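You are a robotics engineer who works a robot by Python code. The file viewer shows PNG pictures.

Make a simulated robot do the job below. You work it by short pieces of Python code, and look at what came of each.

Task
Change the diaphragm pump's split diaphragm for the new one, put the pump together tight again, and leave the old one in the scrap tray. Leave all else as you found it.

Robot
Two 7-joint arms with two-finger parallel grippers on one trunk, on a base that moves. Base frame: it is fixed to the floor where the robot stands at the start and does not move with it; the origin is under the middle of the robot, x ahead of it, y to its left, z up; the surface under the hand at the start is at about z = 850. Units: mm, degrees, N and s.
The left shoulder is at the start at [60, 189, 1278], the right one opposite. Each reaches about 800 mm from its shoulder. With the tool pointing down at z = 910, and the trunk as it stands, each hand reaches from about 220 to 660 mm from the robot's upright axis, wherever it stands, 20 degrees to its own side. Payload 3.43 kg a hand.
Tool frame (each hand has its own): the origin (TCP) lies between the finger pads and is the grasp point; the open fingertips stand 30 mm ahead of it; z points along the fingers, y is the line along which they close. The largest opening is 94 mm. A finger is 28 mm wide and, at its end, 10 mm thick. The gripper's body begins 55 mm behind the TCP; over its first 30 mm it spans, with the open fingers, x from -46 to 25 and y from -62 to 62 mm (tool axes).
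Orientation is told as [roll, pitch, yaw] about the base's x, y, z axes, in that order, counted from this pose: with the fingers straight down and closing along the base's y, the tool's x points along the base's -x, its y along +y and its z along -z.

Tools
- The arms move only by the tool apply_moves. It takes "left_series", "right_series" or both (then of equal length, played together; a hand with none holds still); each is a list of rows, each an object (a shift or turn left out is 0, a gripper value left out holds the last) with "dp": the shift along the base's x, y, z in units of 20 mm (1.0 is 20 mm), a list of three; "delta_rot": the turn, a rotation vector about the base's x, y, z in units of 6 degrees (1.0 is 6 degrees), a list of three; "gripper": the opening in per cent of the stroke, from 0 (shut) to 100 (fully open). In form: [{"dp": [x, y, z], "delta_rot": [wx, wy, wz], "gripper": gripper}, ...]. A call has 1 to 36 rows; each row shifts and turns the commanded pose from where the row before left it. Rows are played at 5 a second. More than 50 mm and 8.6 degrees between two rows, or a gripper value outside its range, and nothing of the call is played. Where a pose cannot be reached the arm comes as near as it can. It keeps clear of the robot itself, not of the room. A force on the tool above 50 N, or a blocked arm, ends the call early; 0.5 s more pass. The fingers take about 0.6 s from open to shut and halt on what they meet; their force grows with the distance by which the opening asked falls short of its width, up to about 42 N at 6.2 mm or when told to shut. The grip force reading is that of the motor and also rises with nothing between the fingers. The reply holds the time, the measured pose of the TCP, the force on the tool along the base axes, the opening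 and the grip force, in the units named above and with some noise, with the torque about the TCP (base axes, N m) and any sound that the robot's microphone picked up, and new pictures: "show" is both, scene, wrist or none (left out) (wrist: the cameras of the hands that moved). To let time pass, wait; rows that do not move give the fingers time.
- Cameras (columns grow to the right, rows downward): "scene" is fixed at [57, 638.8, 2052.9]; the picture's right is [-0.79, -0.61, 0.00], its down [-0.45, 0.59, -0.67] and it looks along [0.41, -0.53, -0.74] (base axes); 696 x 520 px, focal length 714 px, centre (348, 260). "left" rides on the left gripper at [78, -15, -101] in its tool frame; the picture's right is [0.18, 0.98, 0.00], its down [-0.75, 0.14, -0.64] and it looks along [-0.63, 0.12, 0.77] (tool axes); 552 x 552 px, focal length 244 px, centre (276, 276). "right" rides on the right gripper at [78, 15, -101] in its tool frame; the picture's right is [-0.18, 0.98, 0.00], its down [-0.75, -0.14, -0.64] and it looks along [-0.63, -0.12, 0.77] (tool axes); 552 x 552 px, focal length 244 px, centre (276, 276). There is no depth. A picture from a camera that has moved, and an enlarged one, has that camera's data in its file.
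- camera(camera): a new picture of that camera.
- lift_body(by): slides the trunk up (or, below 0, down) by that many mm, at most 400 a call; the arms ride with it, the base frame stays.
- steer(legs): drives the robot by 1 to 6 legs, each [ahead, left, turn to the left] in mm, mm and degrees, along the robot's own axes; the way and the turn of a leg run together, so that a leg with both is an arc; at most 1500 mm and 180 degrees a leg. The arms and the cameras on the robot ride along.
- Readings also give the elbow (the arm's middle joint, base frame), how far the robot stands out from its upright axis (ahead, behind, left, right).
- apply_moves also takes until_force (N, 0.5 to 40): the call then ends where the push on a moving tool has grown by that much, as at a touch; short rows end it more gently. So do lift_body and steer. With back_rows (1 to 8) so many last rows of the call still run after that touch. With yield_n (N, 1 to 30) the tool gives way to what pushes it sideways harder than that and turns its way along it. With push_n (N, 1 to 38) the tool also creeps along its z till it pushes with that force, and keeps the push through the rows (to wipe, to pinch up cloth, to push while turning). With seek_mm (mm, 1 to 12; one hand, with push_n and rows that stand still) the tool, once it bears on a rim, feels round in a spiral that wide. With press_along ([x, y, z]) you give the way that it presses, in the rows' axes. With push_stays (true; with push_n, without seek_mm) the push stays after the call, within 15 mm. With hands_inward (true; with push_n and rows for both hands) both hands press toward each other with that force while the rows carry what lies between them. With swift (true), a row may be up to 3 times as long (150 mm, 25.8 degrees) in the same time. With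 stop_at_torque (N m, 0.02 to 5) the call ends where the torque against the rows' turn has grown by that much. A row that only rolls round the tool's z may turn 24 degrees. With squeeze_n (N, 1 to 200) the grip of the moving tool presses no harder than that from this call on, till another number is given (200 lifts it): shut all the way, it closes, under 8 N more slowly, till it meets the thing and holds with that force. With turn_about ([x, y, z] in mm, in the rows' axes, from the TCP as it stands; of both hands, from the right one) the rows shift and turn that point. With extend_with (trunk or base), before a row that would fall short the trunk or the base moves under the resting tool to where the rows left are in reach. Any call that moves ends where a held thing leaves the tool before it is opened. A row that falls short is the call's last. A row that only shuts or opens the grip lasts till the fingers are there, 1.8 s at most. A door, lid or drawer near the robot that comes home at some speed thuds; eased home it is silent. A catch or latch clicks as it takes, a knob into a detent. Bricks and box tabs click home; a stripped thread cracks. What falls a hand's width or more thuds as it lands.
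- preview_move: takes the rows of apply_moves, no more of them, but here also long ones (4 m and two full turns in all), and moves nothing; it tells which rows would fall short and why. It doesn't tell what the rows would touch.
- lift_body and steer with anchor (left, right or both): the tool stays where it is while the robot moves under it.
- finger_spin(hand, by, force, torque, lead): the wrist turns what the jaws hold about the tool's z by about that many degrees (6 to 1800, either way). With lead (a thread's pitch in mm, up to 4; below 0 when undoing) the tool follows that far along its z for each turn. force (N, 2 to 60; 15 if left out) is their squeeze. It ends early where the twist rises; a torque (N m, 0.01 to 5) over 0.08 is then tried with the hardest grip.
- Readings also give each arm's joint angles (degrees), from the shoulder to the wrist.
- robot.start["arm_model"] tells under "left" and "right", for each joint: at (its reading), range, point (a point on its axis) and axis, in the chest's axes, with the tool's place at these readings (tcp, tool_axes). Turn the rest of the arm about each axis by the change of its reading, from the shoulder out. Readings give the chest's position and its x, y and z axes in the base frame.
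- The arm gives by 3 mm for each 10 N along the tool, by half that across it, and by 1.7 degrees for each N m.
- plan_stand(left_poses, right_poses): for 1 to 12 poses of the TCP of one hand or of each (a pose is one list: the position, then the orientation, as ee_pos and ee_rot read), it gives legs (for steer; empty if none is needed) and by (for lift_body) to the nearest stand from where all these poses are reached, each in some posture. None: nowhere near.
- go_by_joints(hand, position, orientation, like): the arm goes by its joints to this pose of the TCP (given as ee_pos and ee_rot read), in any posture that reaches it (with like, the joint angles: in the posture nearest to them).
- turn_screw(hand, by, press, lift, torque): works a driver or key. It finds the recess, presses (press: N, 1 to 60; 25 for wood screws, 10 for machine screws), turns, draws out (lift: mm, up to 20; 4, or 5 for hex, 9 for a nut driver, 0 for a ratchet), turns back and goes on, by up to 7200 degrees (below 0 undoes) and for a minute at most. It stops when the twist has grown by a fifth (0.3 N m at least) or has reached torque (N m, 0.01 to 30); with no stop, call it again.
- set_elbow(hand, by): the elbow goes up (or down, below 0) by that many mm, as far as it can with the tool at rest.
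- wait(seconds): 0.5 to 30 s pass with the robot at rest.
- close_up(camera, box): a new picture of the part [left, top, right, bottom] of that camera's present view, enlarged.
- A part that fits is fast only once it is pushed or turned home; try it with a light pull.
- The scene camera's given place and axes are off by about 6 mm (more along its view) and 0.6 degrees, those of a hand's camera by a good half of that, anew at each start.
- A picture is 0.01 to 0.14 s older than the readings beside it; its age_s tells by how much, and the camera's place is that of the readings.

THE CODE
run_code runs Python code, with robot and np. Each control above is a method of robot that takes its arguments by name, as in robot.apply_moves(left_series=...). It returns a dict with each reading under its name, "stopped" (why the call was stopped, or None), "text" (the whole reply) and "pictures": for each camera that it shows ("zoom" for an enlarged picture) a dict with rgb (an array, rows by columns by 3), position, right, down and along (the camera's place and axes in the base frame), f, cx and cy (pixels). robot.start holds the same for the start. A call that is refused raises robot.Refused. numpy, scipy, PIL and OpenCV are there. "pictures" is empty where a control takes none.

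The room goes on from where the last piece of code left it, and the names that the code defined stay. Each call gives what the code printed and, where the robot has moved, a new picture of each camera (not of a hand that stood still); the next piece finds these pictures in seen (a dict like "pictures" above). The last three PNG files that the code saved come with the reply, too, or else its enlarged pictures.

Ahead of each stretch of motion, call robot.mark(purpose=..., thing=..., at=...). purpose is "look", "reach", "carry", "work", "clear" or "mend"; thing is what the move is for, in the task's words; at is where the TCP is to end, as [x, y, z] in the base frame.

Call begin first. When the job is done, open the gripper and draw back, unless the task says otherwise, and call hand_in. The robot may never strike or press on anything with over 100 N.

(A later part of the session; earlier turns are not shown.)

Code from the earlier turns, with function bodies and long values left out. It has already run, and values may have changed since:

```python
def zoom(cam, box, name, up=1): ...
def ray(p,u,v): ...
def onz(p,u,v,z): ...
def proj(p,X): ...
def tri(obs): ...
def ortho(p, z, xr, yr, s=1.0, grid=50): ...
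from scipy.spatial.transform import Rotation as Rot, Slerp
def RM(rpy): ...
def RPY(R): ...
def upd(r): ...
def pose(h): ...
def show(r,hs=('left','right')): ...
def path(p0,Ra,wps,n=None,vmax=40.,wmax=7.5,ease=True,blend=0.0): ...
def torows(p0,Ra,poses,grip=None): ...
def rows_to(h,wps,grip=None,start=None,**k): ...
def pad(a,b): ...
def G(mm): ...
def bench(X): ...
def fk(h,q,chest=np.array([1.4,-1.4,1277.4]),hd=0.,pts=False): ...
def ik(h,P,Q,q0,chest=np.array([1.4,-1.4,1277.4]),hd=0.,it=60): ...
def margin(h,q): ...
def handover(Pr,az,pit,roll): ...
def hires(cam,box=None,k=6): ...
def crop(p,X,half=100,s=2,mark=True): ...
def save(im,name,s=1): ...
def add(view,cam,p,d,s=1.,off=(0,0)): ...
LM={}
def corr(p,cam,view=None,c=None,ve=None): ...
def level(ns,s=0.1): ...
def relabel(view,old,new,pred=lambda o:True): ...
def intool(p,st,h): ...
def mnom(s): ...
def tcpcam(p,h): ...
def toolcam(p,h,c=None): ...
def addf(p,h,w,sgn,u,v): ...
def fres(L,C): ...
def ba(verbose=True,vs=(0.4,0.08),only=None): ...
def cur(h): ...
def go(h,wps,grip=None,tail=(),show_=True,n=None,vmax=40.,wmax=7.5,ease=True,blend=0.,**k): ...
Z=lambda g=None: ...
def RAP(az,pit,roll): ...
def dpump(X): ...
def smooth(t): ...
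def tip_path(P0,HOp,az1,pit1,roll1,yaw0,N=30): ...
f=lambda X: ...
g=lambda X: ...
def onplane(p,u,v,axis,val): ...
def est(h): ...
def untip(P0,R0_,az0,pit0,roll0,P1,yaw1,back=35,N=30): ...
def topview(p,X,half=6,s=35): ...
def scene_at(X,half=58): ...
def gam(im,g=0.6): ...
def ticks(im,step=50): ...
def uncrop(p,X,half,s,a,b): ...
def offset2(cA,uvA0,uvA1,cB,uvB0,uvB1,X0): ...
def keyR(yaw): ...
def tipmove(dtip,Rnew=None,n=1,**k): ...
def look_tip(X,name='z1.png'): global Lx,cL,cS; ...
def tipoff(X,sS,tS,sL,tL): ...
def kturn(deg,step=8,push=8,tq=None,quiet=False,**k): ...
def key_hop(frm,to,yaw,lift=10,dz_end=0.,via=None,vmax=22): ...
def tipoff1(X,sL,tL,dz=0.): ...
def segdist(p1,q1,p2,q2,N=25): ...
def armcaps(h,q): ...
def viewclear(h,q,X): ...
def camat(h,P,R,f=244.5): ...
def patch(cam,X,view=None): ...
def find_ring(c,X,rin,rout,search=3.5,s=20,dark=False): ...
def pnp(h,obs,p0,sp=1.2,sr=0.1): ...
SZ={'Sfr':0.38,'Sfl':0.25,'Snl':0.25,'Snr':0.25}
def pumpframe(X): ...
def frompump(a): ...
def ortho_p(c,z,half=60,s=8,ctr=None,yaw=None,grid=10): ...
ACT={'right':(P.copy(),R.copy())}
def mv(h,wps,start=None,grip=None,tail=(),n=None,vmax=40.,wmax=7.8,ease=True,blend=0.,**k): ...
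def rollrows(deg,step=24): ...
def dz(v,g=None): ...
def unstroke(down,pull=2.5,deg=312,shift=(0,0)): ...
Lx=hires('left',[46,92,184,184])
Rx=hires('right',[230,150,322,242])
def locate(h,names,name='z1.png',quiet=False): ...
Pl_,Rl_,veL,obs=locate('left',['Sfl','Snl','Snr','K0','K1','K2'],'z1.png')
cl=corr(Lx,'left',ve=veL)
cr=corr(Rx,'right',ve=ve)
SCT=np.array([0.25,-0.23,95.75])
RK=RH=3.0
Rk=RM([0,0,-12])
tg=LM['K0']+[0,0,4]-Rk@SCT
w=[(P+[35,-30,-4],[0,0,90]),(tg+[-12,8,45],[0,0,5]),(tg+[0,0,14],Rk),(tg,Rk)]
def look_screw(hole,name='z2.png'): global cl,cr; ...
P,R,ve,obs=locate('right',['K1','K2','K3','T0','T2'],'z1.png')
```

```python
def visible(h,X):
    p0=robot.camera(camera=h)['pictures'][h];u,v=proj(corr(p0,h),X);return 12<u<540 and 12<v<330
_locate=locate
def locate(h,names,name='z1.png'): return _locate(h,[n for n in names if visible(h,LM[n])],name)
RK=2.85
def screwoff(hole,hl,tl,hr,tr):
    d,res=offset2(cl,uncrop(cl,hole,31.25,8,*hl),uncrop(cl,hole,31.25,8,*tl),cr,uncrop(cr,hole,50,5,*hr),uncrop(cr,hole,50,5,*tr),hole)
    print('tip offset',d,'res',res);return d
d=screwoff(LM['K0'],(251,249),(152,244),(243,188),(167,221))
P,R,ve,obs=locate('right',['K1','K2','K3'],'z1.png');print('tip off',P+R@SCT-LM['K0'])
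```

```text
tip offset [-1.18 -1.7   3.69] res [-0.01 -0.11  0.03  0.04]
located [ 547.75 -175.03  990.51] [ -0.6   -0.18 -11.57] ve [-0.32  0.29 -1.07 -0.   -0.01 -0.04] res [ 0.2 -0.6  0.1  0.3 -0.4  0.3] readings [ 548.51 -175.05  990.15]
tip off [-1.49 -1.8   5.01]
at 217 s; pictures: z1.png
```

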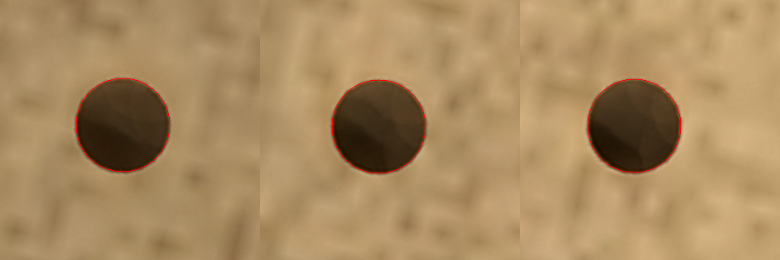

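```python
def insert(d,depth,Rnow,Rwant,tip,f=3.,step=5.,h='right',**k):
    w=np.degrees(Rot.from_matrix(Rwant@Rnow.T).as_rotvec())*[1,1,0]
    rows=[{'dp':[-d[0]/20,-d[1]/20,-max(0,d[2]-2.5)/20],'delta_rot':(w/6).tolist()}]
    rest=depth+min(d[2],2.5);n=int(np.ceil((rest-4)/step))
    rows+=[dz(-2),dz(-2)]+[dz(-(rest-4)/n)]*n
    r=upd(robot.apply_moves(**{h+'_series':rows},turn_about=(Rnow@tip).tolist(),until_force=f,**k));show(r,(h,));return r
r=insert(np.array([-1.25,-1.72,4.0]),42,R,Rk,SCT)
print(r['text'])
```

```text
t 220.5 stopped: stopped in row 12 (right hand): the force on the tool changed by as much as was asked; the commanded pose now lies on the row's line, as far along as the tool got
  right [549.2, -173.9, 950.7] [0.1, 0.0, -11.5] F [-0.8, -0.1, 1.0] T [0.01, -0.01, -0.02] w 7.0 gf 41.9 j [-1.8, 58.0, 23.0, 61.9, 0.2, 37.0, 13.2]
t: 220.5
left_ee_pos: [405.4, 199.9, 1138.8]
left_ee_rot: [-27.8, -3.9, -7.6]
left_force: [0.2, 0.1, -0.4]
left_wrist_torque: [-0.01, 0.01, 0.02]
left_width: 3.0
left_finger_force: 41.9
left_joint angles: [17.4, 9.5, 38.5, 94.5, 34.7, 52.1, -51.2]
left_elbow: [220.3, 238.1, 1513.3]
right_ee_pos: [549.2, -173.9, 950.7]
right_ee_rot: [0.1, 0.0, -11.5]
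right_force: [-0.8, -0.1, 1.0]
right_wrist_torque: [0.01, -0.01, -0.02]
right_width: 7.0
right_finger_force: 41.9
right_joint angles: [-1.8, 58.0, 23.0, 61.9, 0.2, 37.0, 13.2]
right_elbow: [355.6, -180.1, 1355.8]
right joints allow a turn about the tool's z of: [160.0, -180.0]
trunk travel left (down, up): [-850.0, 140.0]
robot x, y, heading: [1.9, -3.3, -0.2]
stands out: [598.0, 230.0, 358.0, 256.0]
chest position: [1.8, -0.3, 1278.1]
chest axes: [[1.0, 0.0, -0.0022], [0.0, 1.0, -0.0002], [0.0022, 0.0002, 1.0]]
stopped in row 12 (right hand): the force on the tool changed by as much as was asked; the commanded pose now lies on the row's line, as far along as the tool got
at 220 s; pictures: scene, right
```

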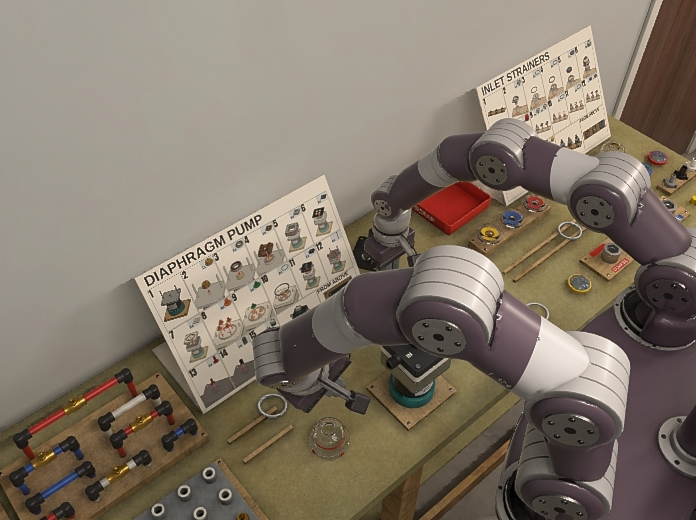

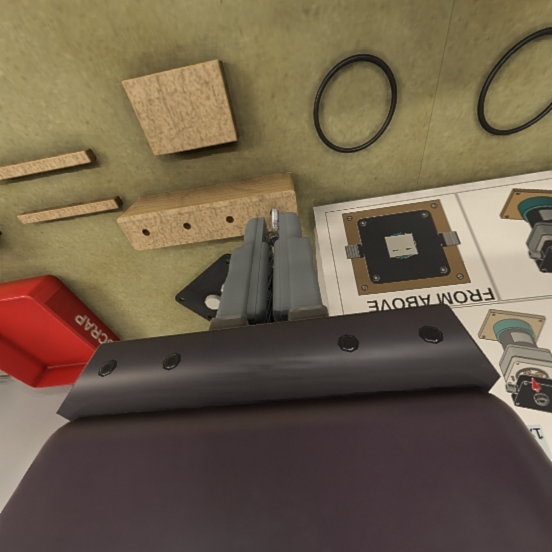

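```python
RACKZ=950.7
def j1r(X): return -np.degrees(np.arctan2(X[1]+188.5,X[0]-61))
def yawpath(P0,y0,wps,y1,t0=0.12,t1=0.92,N=24):
    P=np.array([P0]+[np.array(w,float) for w in wps]);L=np.r_[0,np.cumsum(np.linalg.norm(np.diff(P,axis=0),axis=1))];L/=L[-1]
    ts=np.unique(np.r_[np.linspace(0,1,N+1),L].round(6))[1:]
    return [(np.array([np.interp(t,L,P[:,k]) for k in range(3)]),RM([0,0,y0+(y1-y0)*np.clip((t-t0)/(t1-t0),0,1)])) for t in ts]
def rack_to_screw(k,n):
    P0=LM[k]*[1,1,0]+[0,0,RACKZ];X=LM[n]*[1,1,0];y1=-162-j1r(X)
    robot.mark(purpose='clear',thing='head screw in the rack',at=(P0+[0,0,30]).tolist())
    r=upd(robot.apply_moves(right_series=[Z(G(16))]))
    mid=P0+(X-P0)*[0.45,0.45,0];mid[2]=1075
    far=X+(P0-X)*[0.22,0.22,0];far[2]=1115 if n in('Snl','Sfl') else 1085
    if n in('Snl','Sfl'): mid[2]=1105
    w=yawpath(P0,-11.7,[P0+[0,0,30],mid,far,X+[0,0,far[2]-8],X+[0,0,1050.5]],y1,0.08,0.85)
    ps=path(P0,RM([0,0,-11.7]),w,vmax=30,wmax=15,blend=0.8)
    print('clear',[round(min(dpump(q+Q@np.array([a,b,30])) for a in(-14,14) for b in(-19,19))) for q,Q in ps])
    robot.mark(purpose='reach',thing='head screw '+n[1:],at=(X+[0,0,1049]).tolist())
    r=upd(robot.apply_moves(right_series=torows(P0,RM([0,0,-11.7]),ps,G(18))+[Z()],swift=True));show(r,('right',))
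    return y1
y1=rack_to_screw('K0','Snr')
P,R,ve,obs=locate('right',['Snr','Snl','Sfl','Hfr']);print('screw in tool',R.T@(LM['Snr']-P))
```

```text
clear [142, 133, 117, 94, 69, 46, 31, 28, 22, 10, 19, 9, 0]
t 224.0 stopped: None
  right [335.3, -53.2, 1050.8] [0.3, 0.2, -135.6] F [-0.2, -0.2, -0.1] T [0.0, 0.0, 0.01] w 18.1 gf 0.1 j [-26.5, 13.0, 39.6, 108.3, -0.8, 18.8, 162.9]
located [ 335.5   -54.02 1050.47] [   0.38    0.11 -135.5 ] ve [ 1.27  0.23 -1.5   0.01  0.08 -0.12] res [ 0.4  0.1 -0.1  0.3 -0.1 -0.4] readings [ 334.67  -53.24 1049.98]
screw in tool [-0.15 -1.48 27.96]
at 224 s; pictures: scene, right, z1.png
```

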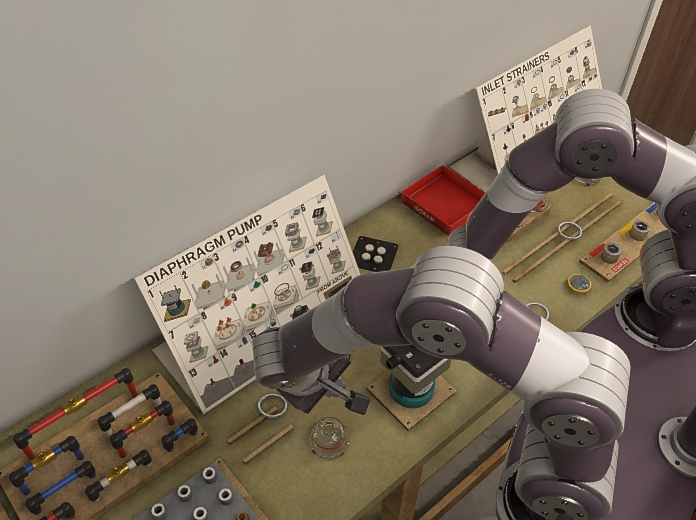

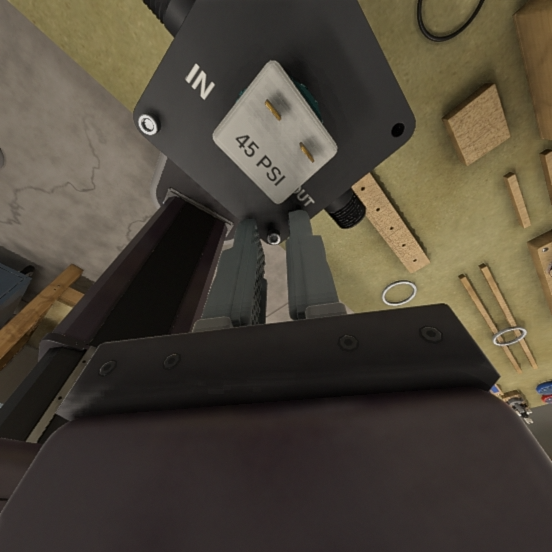

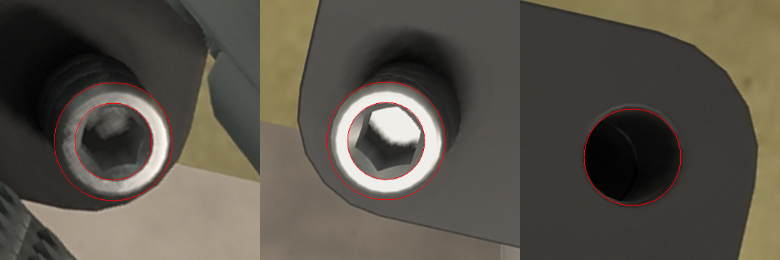

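```python
def unscrew(n,P,R,deg=322):
    s=R.T@(LM[n]-P);d=R@np.array([s[0],s[1],0]);d[2]=-(s[2]-26.2)
    robot.mark(purpose='work',thing='head screw '+n[1:],at=(LM[n]+[0,0,30]).tolist())
    lead=0.8*deg/360
    rows=[{'dp':(d/20).tolist()},Z(0),dz(lead*0.5)]+rollrows(deg)
    r=upd(robot.apply_moves(right_series=rows));show(r,('right',))
    for i in range(5):
        if r['stopped']: return r
        down=-lead*0.5+(0.6 if i<2 else 0)
        rows=[dz(-down,G(15))]+rollrows(-deg)+[Z(0),dz(lead*0.5)]+rollrows(deg)+([dz(3),Z(),Z()] if i==4 else [])
        r=upd(robot.apply_moves(right_series=rows));show(r,('right',))
    print('mean',r.get('right_mean force'))
    return r
r=unscrew('Snr',P,R)
p=patch('right',LM['Snr']+[0,0,7]);save(p,'z2.png',1.0)
```

```text
t 228.1 stopped: None
  right [334.6, -52.2, 1051.3] [0.4, -0.2, -173.3] F [-1.6, -0.9, 2.6] T [0.03, 0.01, -0.02] w 6.5 gf 42.5 j [-26.7, 13.6, 39.2, 108.1, -0.8, 19.3, -159.3]
t 235.5 stopped: None
  right [334.3, -51.0, 1051.1] [0.3, -0.4, -173.5] F [-0.8, -2.2, 1.8] T [-0.06, -0.01, 0.01] w 6.9 gf 42.3 j [-26.8, 13.9, 38.7, 108.2, -0.7, 19.4, -159.1]
t 243.0 stopped: None
  right [333.9, -50.9, 1050.7] [0.4, 0.0, -173.4] F [1.6, -2.8, -0.7] T [0.02, -0.04, -0.04] w 6.9 gf 41.5 j [-27.0, 14.4, 37.8, 109.2, -1.6, 18.7, -158.1]
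t 250.7 stopped: None
  right [334.4, -51.5, 1052.1] [0.4, -0.3, -173.3] F [-1.9, 0.2, 2.8] T [-0.02, -0.02, -0.02] w 6.5 gf 41.6 j [-26.7, 14.1, 38.1, 108.8, -1.0, 19.2, -158.9]
t 258.1 stopped: None
  right [334.3, -50.9, 1053.3] [0.5, 0.2, -173.5] F [1.3, -2.2, 0.2] T [0.0, -0.04, 0.01] w 6.8 gf 42.0 j [-27.0, 13.9, 37.9, 109.2, -1.5, 19.0, -158.0]
t 265.9 stopped: None
  right [333.5, -51.8, 1054.8] [0.6, -0.1, -173.7] F [0.6, -0.1, 0.4] T [0.0, 0.01, -0.01] w 6.9 gf 41.9 j [-26.9, 13.7, 37.4, 109.5, -1.4, 19.6, -158.1]
mean [0.15, 0.18, -0.02]
at 266 s; pictures: scene, right, z2.png
```

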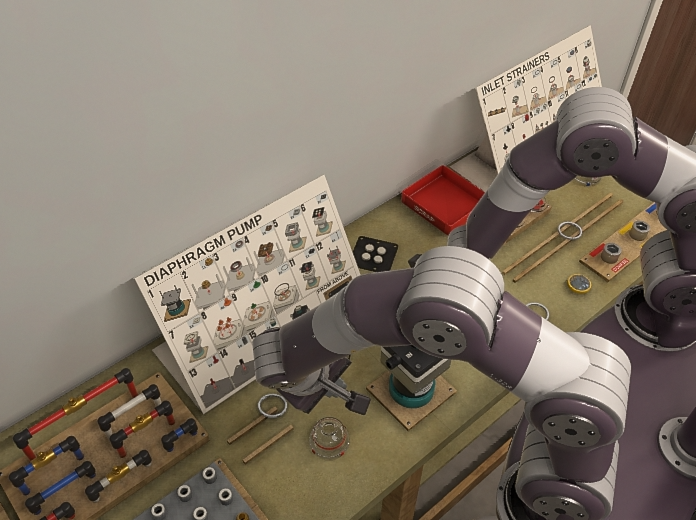

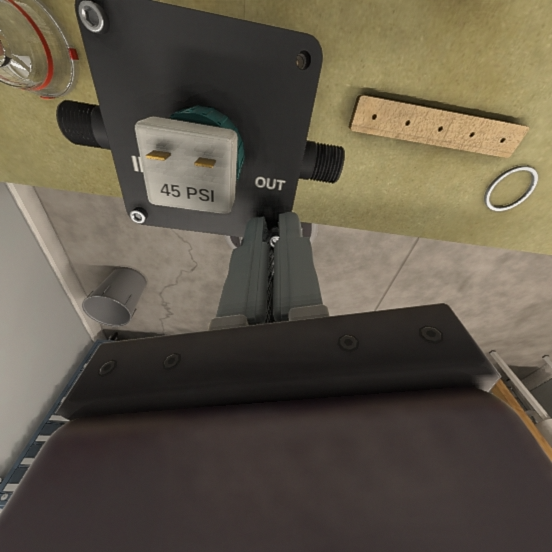

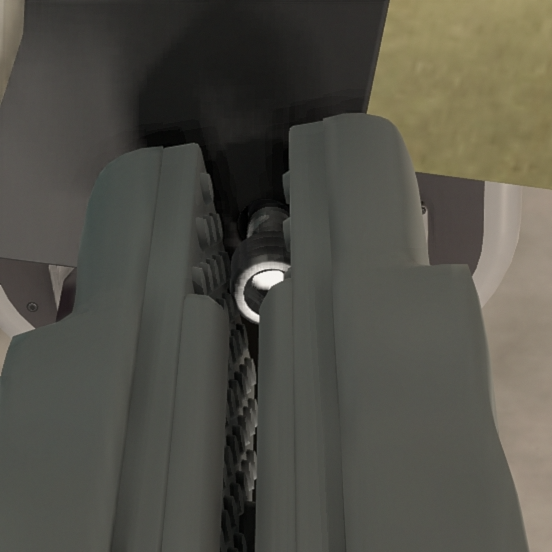

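```python
def screw_to_rack(n,k,zstart,comp=(0.6,0.8,0)):
    y0=RPY(est('right')[1])[2]%360
    P0=LM[n]*[1,1,0]+[0,0,zstart];tg=LM[k]+[0,0,4]-Rk@SCT+comp
    top=1130 if n in('Snr','Sfr') else 1180
    D=(tg-P0)*[1,1,0]
    pts=[P0*[1,1,0]+[0,0,1128]]
    if n=='Snl': pts+=[P0*[1,1,0]+[0,0,top-8],P0*[1,1,0]+D*0.36+[0,0,top]]
    if n=='Sfl': pts=[P0*[1,1,0]+[0,0,1136]];top=1136
    pts+=[P0*[1,1,0]+D*0.55+[0,0,1132],tg-D*0.08+[0,0,48],tg+[0,0,14],tg]
    w=yawpath(P0,y0,pts,-12,0.02,0.85)
    ps=path(P0,RM([0,0,y0]),w,vmax=24,wmax=14,blend=0.45)
    print('tip clear',[(round(dpump(q+Q@SCT)),round(np.linalg.norm((q-P0)[:2]),1)) for q,Q in ps])
    robot.mark(purpose='carry',thing='head screw to the rack',at=(LM[k]*[1,1,0]+[0,0,RACKZ]).tolist())
    return torows(P0,RM([0,0,y0]),ps)+[Z()]
rows=screw_to_rack('Snr','K1',1054.6);print(len(rows))
```

```text
tip clear [(0, np.float64(0.0)), (0, np.float64(0.0)), (0, np.float64(0.0)), (9, np.float64(6.4)), (11, np.float64(28.4)), (15, np.float64(51.3)), (23, np.float64(74.1)), (34, np.float64(96.9)), (49, np.float64(119.7)), (67, np.float64(141.6)), (81, np.float64(158.5)), (97, np.float64(174.7)), (112, np.float64(190.9)), (128, np.float64(207.2)), (144, np.float64(223.4)), (159, np.float64(238.8)), (171, np.float64(251.1)), (177, np.float64(257.2)), (177, np.float64(257.6))]
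20
at 266 s; pictures: none, as the robot has not moved
```

```python
def screw_to_rack(n,k,zstart,comp=(0.6,0.8,0)):
    y0=RPY(est('right')[1])[2]%360
    P0=LM[n]*[1,1,0]+[0,0,zstart];tg=LM[k]+[0,0,4]-Rk@SCT+comp
    D=(tg-P0)*[1,1,0];B=P0*[1,1,0]
    ps=[(B+[0,0,zstart+(1130-zstart)*t],RM([0,0,y0-a])) for t,a in((0.15,5),(0.42,17),(0.7,30),(0.9,43),(1,56))]
    if n=='Snl': pts=[B+D*0.03+[0,0,1172],B+D*0.36+[0,0,1182],B+D*0.62+[0,0,1132]]
    elif n=='Sfl': pts=[B+D*0.1+[0,0,1137],B+D*0.5+[0,0,1135]]
    else: pts=[B+D*0.1+[0,0,1135],B+D*0.5+[0,0,1132]]
    pts+=[tg-D*0.08+[0,0,48],tg+[0,0,14],tg]
    w=yawpath(ps[-1][0],y0-56,pts,-12,0.0,0.85)
    ps+=path(ps[-1][0],ps[-1][1],w,vmax=28,wmax=14,blend=0.6)
    print('tip clear',[round(dpump(q+Q@SCT)) for q,Q in ps])
    robot.mark(purpose='carry',thing='head screw to the rack',at=(LM[k]*[1,1,0]+[0,0,RACKZ]).tolist())
    return torows(P0,RM([0,0,y0]),ps)+[Z()]
rows=screw_to_rack('Snr','K1',1054.6);print(len(rows))
r=upd(robot.apply_moves(right_series=rows,swift=True));show(r,('right',))
P,R,ve,obs=locate('right',['K2','K3'],None);print('tip off',P+R@SCT-LM['K1'])
look_screw(LM['K1'])
```

```text
tip clear [0, 0, 0, 4, 11, 14, 18, 20, 32, 45, 62, 80, 98, 117, 136, 154, 169, 176, 177]
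20
t 270.4 stopped: None
  right [542.8, -203.5, 991.1] [-0.1, 0.2, -11.7] F [0.1, 0.0, -0.7] T [0.0, -0.01, 0.01] w 6.9 gf 42.2 j [1.8, 51.4, 22.6, 67.6, 0.1, 38.5, 9.8]
located [ 542.33 -204.    990.22] [  0.02   0.33 -11.79] ve [-0.32  0.51 -0.06 -0.01 -0.01 -0.01] res [ 0.1 -0.1 -0.1  0.1] readings [ 542.46 -203.52  990.47]
tip off [-0.47  1.64  4.71]
at 270 s; pictures: scene, right, z2.png
```

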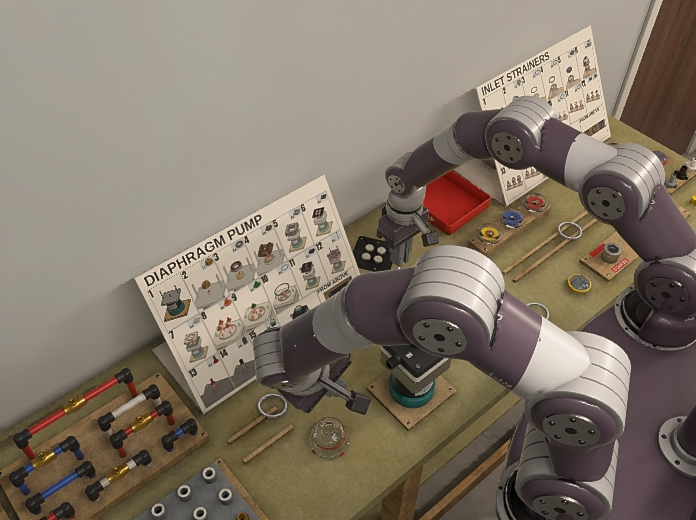

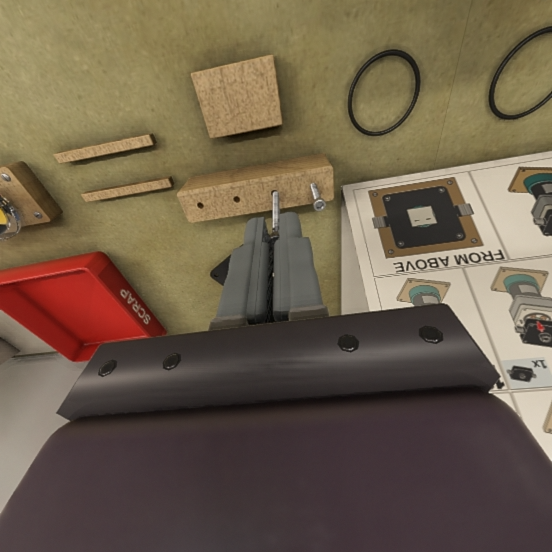

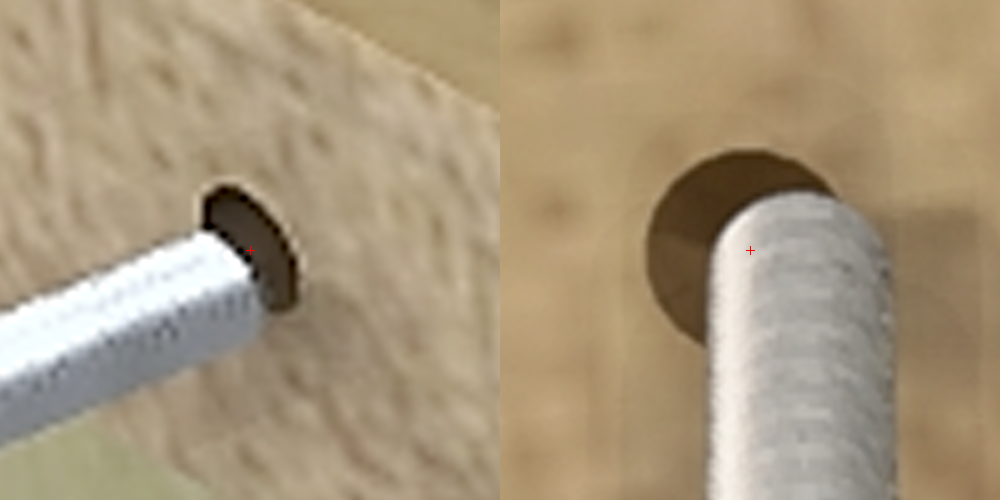

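```python
d=screwoff(LM['K1'],(251,248),(235,283),(250,249),(303,269))
r=insert(d,39,R,Rk,SCT)
```

```text
tip offset [0.28 1.5  2.34] res [-0.01 -0.57  0.13  0.18]
t 273.3 stopped: stopped in row 11 (right hand): the force on the tool changed by as much as was asked; the commanded pose now lies on the row's line, as far along as the tool got
  right [542.2, -203.7, 951.9] [0.3, -0.1, -11.7] F [0.0, -0.6, 0.0] T [-0.02, 0.0, 0.01] w 6.9 gf 42.1 j [2.1, 56.6, 23.3, 64.7, 0.7, 35.3, 9.1]
at 273 s; pictures: scene, right
```

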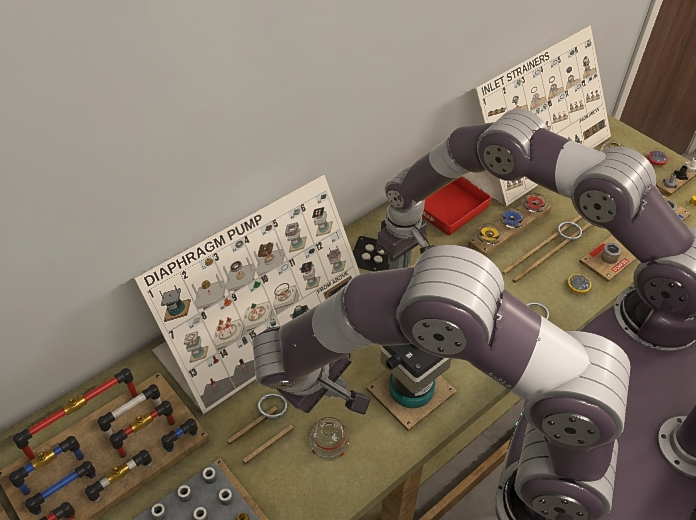

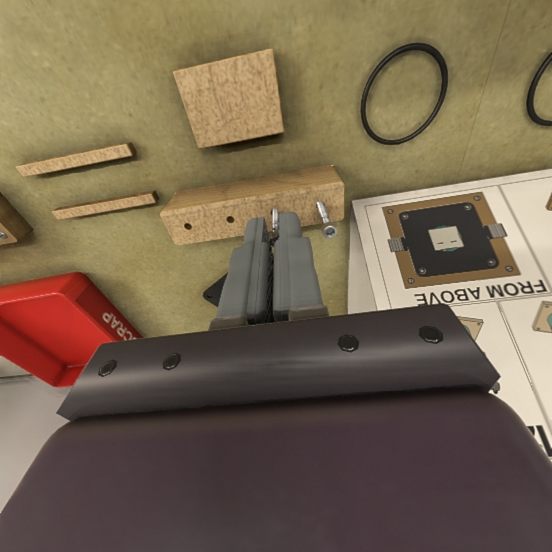

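```python
RACKZ=951.5
def rack_to_screw(k,n,run=True):
    P0=LM[k]*[1,1,0]+[0,0,RACKZ];X=LM[n]*[1,1,0];y1=-161-j1r(X)
    D=(P0-X)*[1,1,0]
    if n=='Snl': pts=[P0+[0,0,30],X+D*0.62+[0,0,1105],X+D*0.35+[0,0,1128],X+D*0.03+[0,0,1122],X+[0,0,1080],X+[0,0,1050.5]]
    else: pts=[P0+[0,0,30],X+D*0.5+[0,0,1075],X+D*0.1+[0,0,1085],X+[0,0,1070],X+[0,0,1050.5]]
    w=yawpath(P0,-11.7,pts,y1,0.08,0.8)
    ps=path(P0,RM([0,0,-11.7]),w,vmax=28,wmax=15,blend=0.6)
    cl_=[round(min(dpump(q+Q@np.array([a,b,c])) for a in(-14,14) for b,c in((-19,30),(19,30),(-25,0),(25,0)))) for q,Q in ps];print('clear',cl_)
    rows=torows(P0,RM([0,0,-11.7]),ps,G(18))+[Z()]
    pv=robot.preview_move(right_series=rows)['text'];print(pv)
    if not(run and pv.startswith('every') and min(cl_[:-3])>=10): return None
    robot.mark(purpose='clear',thing='head screw in the rack',at=(P0+[0,0,30]).tolist())
    r=upd(robot.apply_moves(right_series=[Z(G(16))]))
    robot.mark(purpose='reach',thing='head screw '+n[1:],at=(X+[0,0,1049]).tolist())
    r=upd(robot.apply_moves(right_series=rows,swift=True));show(r,('right',))
    return y1
y1=rack_to_screw('K1','Sfl')
if y1 is not None:
    P,R,ve,obs=locate('right',['Sfl','Snl','Hnr','Hfr']);print('screw in tool',R.T@(LM['Sfl']-P))
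```

```text
clear [152, 147, 135, 119, 94, 74, 58, 49, 37, 29, 18, 12, 8, 0]
every row is in reach
t 277.4 stopped: None
  right [429.4, 9.1, 1050.5] [0.3, -0.7, -133.3] F [-0.2, -0.5, 0.2] T [-0.02, -0.03, -0.01] w 18.0 gf 0.0 j [-28.4, 31.6, 28.6, 85.7, -0.9, 34.5, 162.4]
located [ 429.92    7.88 1050.72] [   0.34   -0.48 -133.2 ] ve [ 1.22 -0.26 -0.41  0.04  0.11 -0.13] res [-0.8  0.6  0.1 -0.   1.1 -0.8] readings [ 429.02    8.92 1050.56]
screw in tool [ 0.23  0.04 28.22]
at 277 s; pictures: scene, right, z1.png
```

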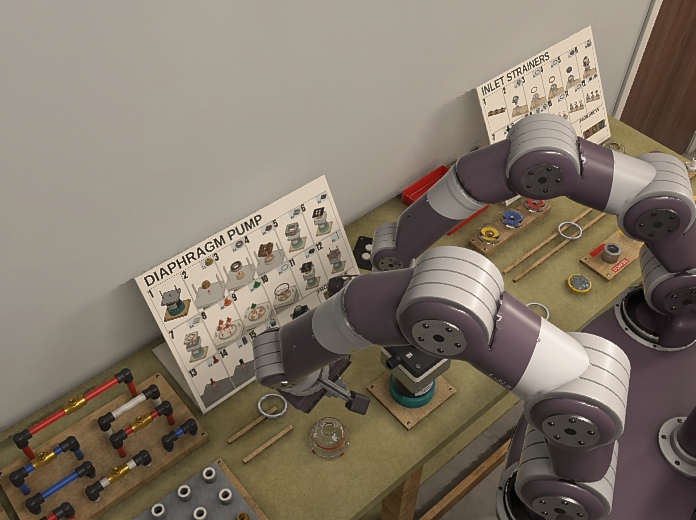

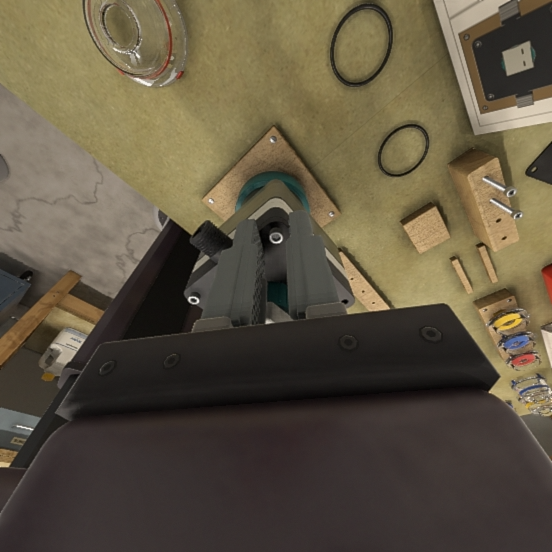

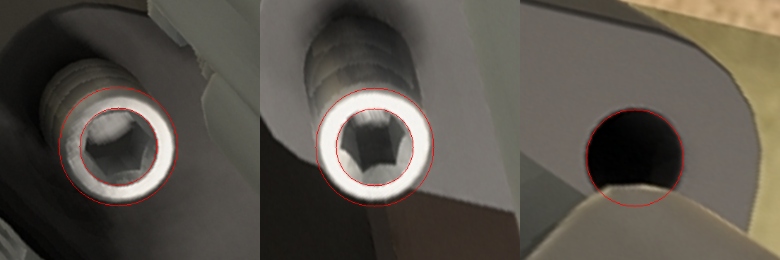

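```python
pv=robot.preview_move(right_series=rollrows(322,12))['text'];print(pv)
if pv.startswith('every'):
    r=unscrew('Sfl',P,R)
    if not r['stopped'] and r['right_mean force'][2]>-1.5:
        rows=screw_to_rack('Sfl','K2',1054.6,comp=(0.2,-0.2,0))
        r=upd(robot.apply_moves(right_series=rows,swift=True));show(r,('right',))
        P,R,ve,obs=locate('right',['K3'],None);print('tip off',P+R@SCT-LM['K2'])
        look_screw(LM['K2'])
```

```text
every row is in reach
t 281.3 stopped: None
  right [431.5, 8.9, 1050.7] [0.6, -0.4, -171.3] F [-0.5, -3.0, 0.9] T [-0.02, 0.0, -0.01] w 6.5 gf 42.2 j [-28.4, 31.6, 29.2, 84.9, -0.8, 34.8, -159.7]
t 288.8 stopped: None
  right [431.6, 8.9, 1050.8] [0.5, -0.4, -171.3] F [1.6, -3.0, 2.7] T [-0.06, -0.01, 0.01] w 6.5 gf 42.2 j [-28.4, 31.2, 29.9, 84.4, -0.7, 34.9, -159.9]
t 296.2 stopped: None
  right [431.9, 9.0, 1051.2] [0.7, -0.3, -171.2] F [1.1, -1.3, 1.9] T [-0.03, -0.03, 0.07] w 7.2 gf 41.9 j [-28.4, 31.0, 30.2, 84.1, -0.7, 35.1, -160.0]
t 303.7 stopped: None
  right [430.4, 8.7, 1051.8] [0.5, -0.2, -170.9] F [-0.8, -1.5, 2.6] T [0.0, 0.01, 0.01] w 6.7 gf 41.7 j [-28.3, 30.8, 30.3, 84.3, -0.6, 35.0, -160.3]
t 311.2 stopped: None
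  right [430.7, 8.7, 1051.9] [0.4, -0.6, -170.7] F [0.6, -1.4, 0.2] T [-0.04, -0.03, 0.0] w 6.8 gf 42.0 j [-28.2, 30.7, 30.6, 83.9, -0.4, 35.3, -160.7]
t 318.9 stopped: None
  right [431.2, 9.8, 1055.2] [0.4, -0.5, -170.8] F [-0.3, 0.0, 0.0] T [-0.02, -0.03, 0.01] w 7.3 gf 41.9 j [-28.3, 30.2, 30.6, 83.9, -0.5, 35.9, -160.4]
mean [0.17, -0.22, 0.09]
tip clear [0, 0, 0, 4, 11, 15, 24, 36, 50, 65, 81, 98, 117, 135, 154, 173, 188, 196, 197]
t 323.3 stopped: None
  right [535.8, -237.0, 991.0] [0.3, -0.2, -12.3] F [0.3, 0.3, -0.5] T [0.03, -0.01, 0.0] w 7.3 gf 42.1 j [5.9, 49.0, 26.1, 67.1, 0.3, 37.5, 6.2]
located [ 536.11 -237.68  989.25] [  0.24  -0.21 -12.34] ve [ 0.18 -0.12 -0.01  0.    0.    0.  ] res [ 0. -0.] readings [ 535.97 -237.45  990.16]
tip off [ 1.16 -0.62  3.73]
at 323 s; pictures: scene, right, z2.png
```

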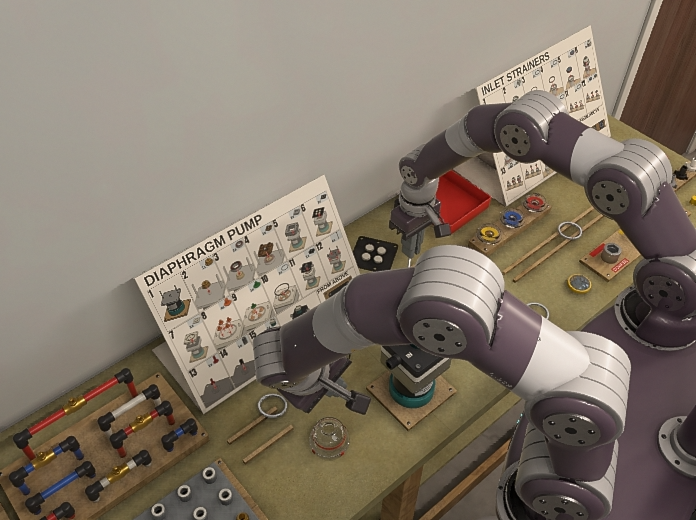

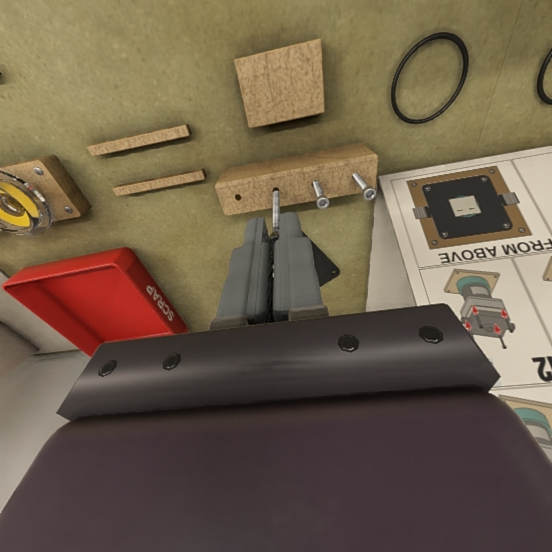

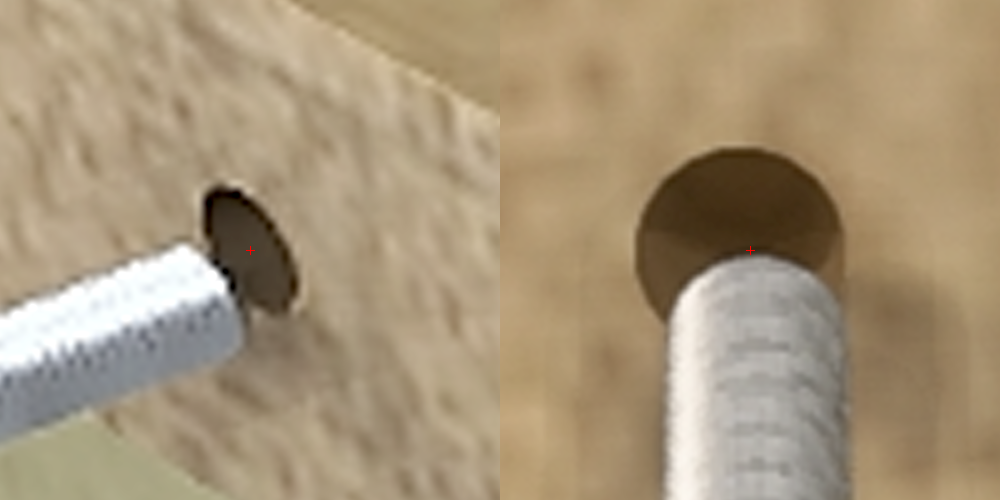

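```python
d=screwoff(LM['K2'],(251,250),(218,296),(241,249),(257,332))
r=insert(d,39,R,Rk,SCT)
if r['right_ee_pos'][2]<955:
    y1=rack_to_screw('K2','Snl')
    if y1 is not None:
        P,R,ve,obs=locate('right',['Snl','Hnr','Hfl']);print('screw in tool',R.T@(LM['Snl']-P))
        print(robot.preview_move(right_series=rollrows(322,12))['text'])
```

```text
tip offset [ 1.49 -0.17  2.17] res [-0.    0.13 -0.03 -0.04]
t 326.3 stopped: stopped in row 11 (right hand): the force on the tool changed by as much as was asked; the commanded pose now lies on the row's line, as far along as the tool got
  right [534.3, -234.8, 953.9] [0.3, -0.1, -12.3] F [0.9, -0.4, 0.4] T [-0.01, -0.02, 0.0] w 7.3 gf 42.2 j [5.8, 54.1, 26.8, 64.4, 0.3, 34.5, 6.2]
clear [170, 163, 148, 132, 118, 103, 89, 78, 68, 53, 36, 32, 31, 29, 27, 12, 8, 3, 0]
every row is in reach
t 331.4 stopped: None
  right [352.0, 26.3, 1052.5] [0.1, -0.2, -125.5] F [0.7, 0.3, -0.7] T [0.01, 0.0, 0.0] w 17.9 gf 0.0 j [-36.6, 20.7, 36.6, 95.8, -0.1, 27.0, 162.2]
located [ 351.57   27.29 1051.66] [  -0.01   -0.31 -125.84] ve [ 0.62 -0.96 -3.36 -0.13 -0.1   0.15] res [  9.6  -0.8 -33.4  12.5  -0.3  -0.7] readings [ 350.67   26.02 1051.02]
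screw in tool [-1.48  1.56 29.17]
every row is in reach
at 331 s; pictures: scene, right, z1.png
```

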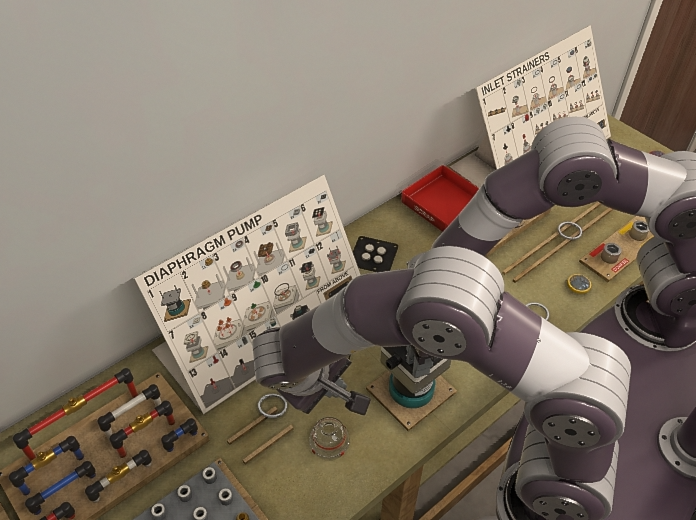

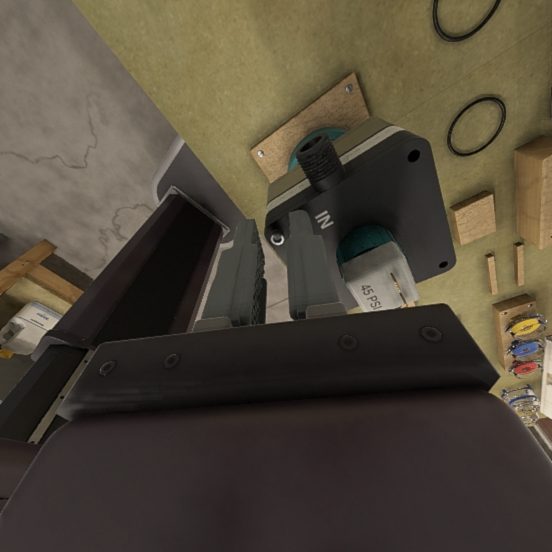

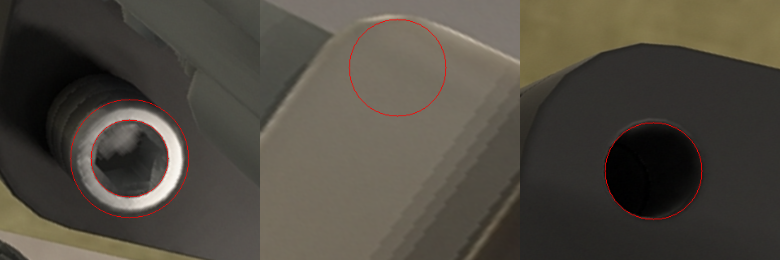

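```python
P,R,ve,obs=locate('right',['Snl','Hfr','Hfl']);s=R.T@(LM['Snl']-P);print('screw in tool',s)
if np.abs(s[:2]).max()<3 and abs(s[2]-28.5)<2.5:
    r=unscrew('Snl',P,R)
    if not r['stopped'] and r['right_mean force'][2]>-1.5:
        rows=screw_to_rack('Snl','K3',1054.6,comp=(-0.3,-0.3,0))
        r=upd(robot.apply_moves(right_series=rows,swift=True));show(r,('right',))
        P,R=est('right');ve=np.zeros(6);print('tip off',P+R@SCT-LM['K3'])
        look_screw(LM['K3'])
```

```text
located [ 351.65   25.98 1050.23] [   0.02   -0.18 -125.4 ] ve [ 1.01 -0.96 -1.71  0.    0.2  -0.18] res [-0.3  0.1  1.3 -0.8 -0.6  0.4] readings [ 350.67   26.02 1051.02]
screw in tool [-0.55  0.7  27.73]
t 335.5 stopped: None
  right [351.2, 25.4, 1052.0] [0.2, -0.4, -163.0] F [-2.2, -1.3, 2.9] T [-0.01, -0.03, -0.01] w 6.1 gf 42.4 j [-36.4, 20.9, 36.3, 96.0, -0.1, 27.1, -160.5]
t 343.0 stopped: None
  right [351.2, 25.4, 1051.7] [0.1, -0.1, -163.1] F [1.4, -1.1, 0.5] T [-0.06, 0.04, 0.01] w 6.8 gf 42.3 j [-36.4, 21.3, 35.5, 96.8, -0.1, 26.5, -160.3]
t 350.5 stopped: None
  right [351.0, 25.4, 1052.1] [0.3, -0.1, -162.9] F [-0.3, 0.1, 2.1] T [-0.03, 0.04, -0.03] w 7.2 gf 42.1 j [-36.5, 21.5, 35.0, 97.1, -0.4, 26.5, -160.3]
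t 358.0 stopped: None
  right [351.4, 26.1, 1053.4] [0.2, -0.1, -163.2] F [-2.0, -0.8, 2.6] T [-0.02, 0.05, -0.03] w 6.5 gf 42.0 j [-36.5, 21.4, 34.9, 97.1, -0.2, 26.5, -160.2]
t 365.5 stopped: None
  right [351.7, 26.2, 1053.6] [0.1, 0.0, -163.4] F [-1.6, -0.4, 0.2] T [-0.02, 0.04, 0.01] w 6.9 gf 42.0 j [-36.4, 21.2, 35.2, 97.0, -0.1, 26.5, -160.1]
t 373.5 stopped: None
  right [351.1, 26.1, 1056.9] [0.3, -0.2, -163.5] F [0.5, 0.0, 0.1] T [0.03, -0.02, -0.05] w 7.0 gf 42.1 j [-36.5, 21.0, 34.6, 97.3, -0.4, 27.3, -159.6]
mean [0.2, 0.29, -0.5]
tip clear [0, 0, 0, 4, 11, 26, 18, 13, 16, 19, 38, 56, 58, 71, 90, 110, 130, 150, 171, 190, 208, 218, 219]
t 378.7 stopped: None
  right [527.9, -266.4, 991.9] [-0.1, -0.1, -11.8] F [0.6, 0.9, -0.2] T [0.0, -0.02, -0.01] w 7.0 gf 42.0 j [9.6, 48.6, 25.4, 69.1, -0.2, 36.7, 2.3]
tip off [-1.39 -0.22  4.86]
at 379 s; pictures: scene, right, z1.png, z2.png
```

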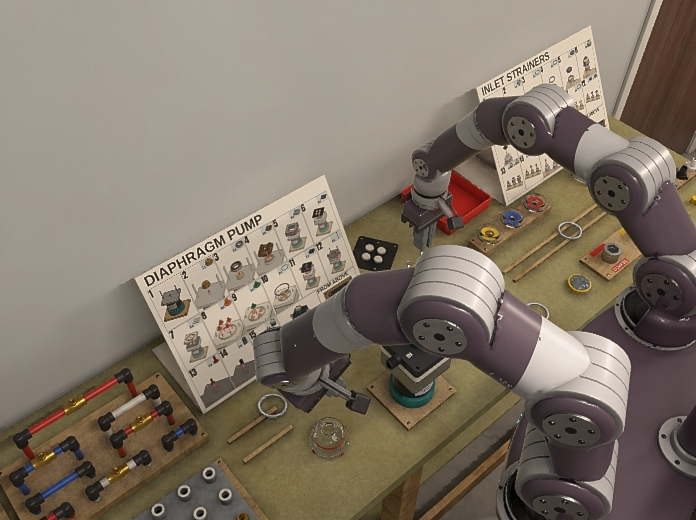

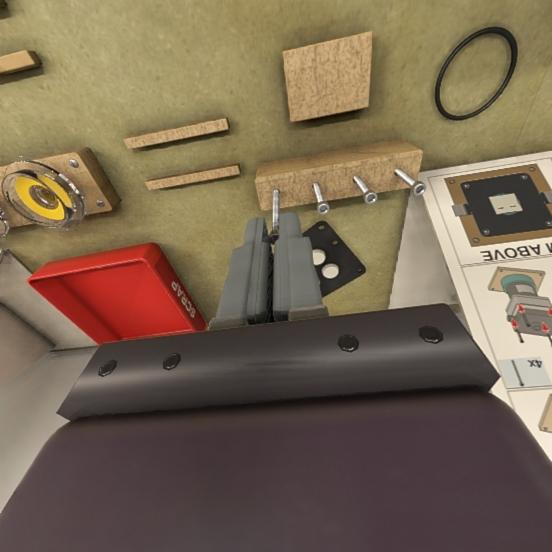

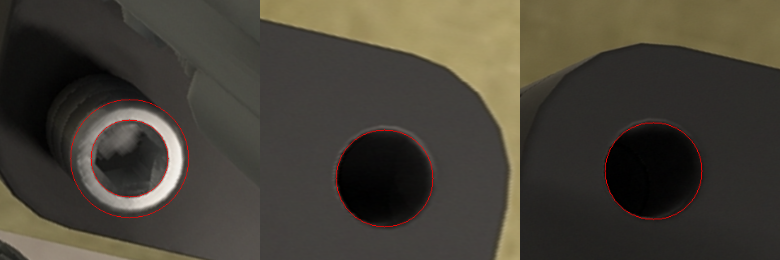

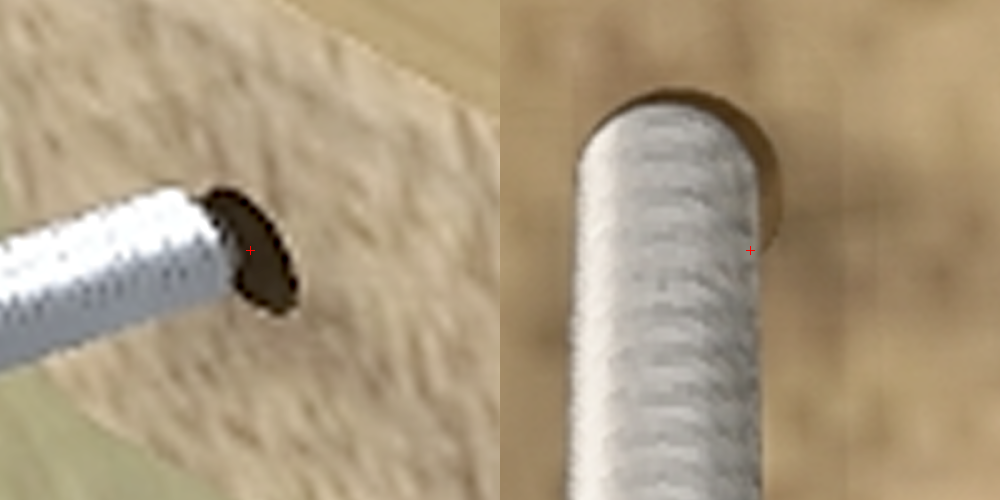

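```python
d=screwoff(LM['K3'],(251,251),(204,240),(179,188),(168,181))
R6=hires('right',[0,92,368,368]);save(R6,'z1.png',0.5)
r=insert(d,39.5,R,Rk,SCT)
```

```text
tip offset [-1.09  0.1   2.16] res [-0.01  0.1  -0.02 -0.03]
t 381.6 stopped: stopped in row 11 (right hand): the force on the tool changed by as much as was asked; the commanded pose now lies on the row's line, as far along as the tool got
  right [530.5, -268.0, 954.0] [-0.1, -0.1, -11.8] F [-0.4, 0.2, 0.6] T [0.0, -0.03, 0.0] w 6.9 gf 42.1 j [9.5, 54.6, 25.5, 65.3, -0.1, 34.4, 2.3]
at 382 s; pictures: scene, right, z1.png
```

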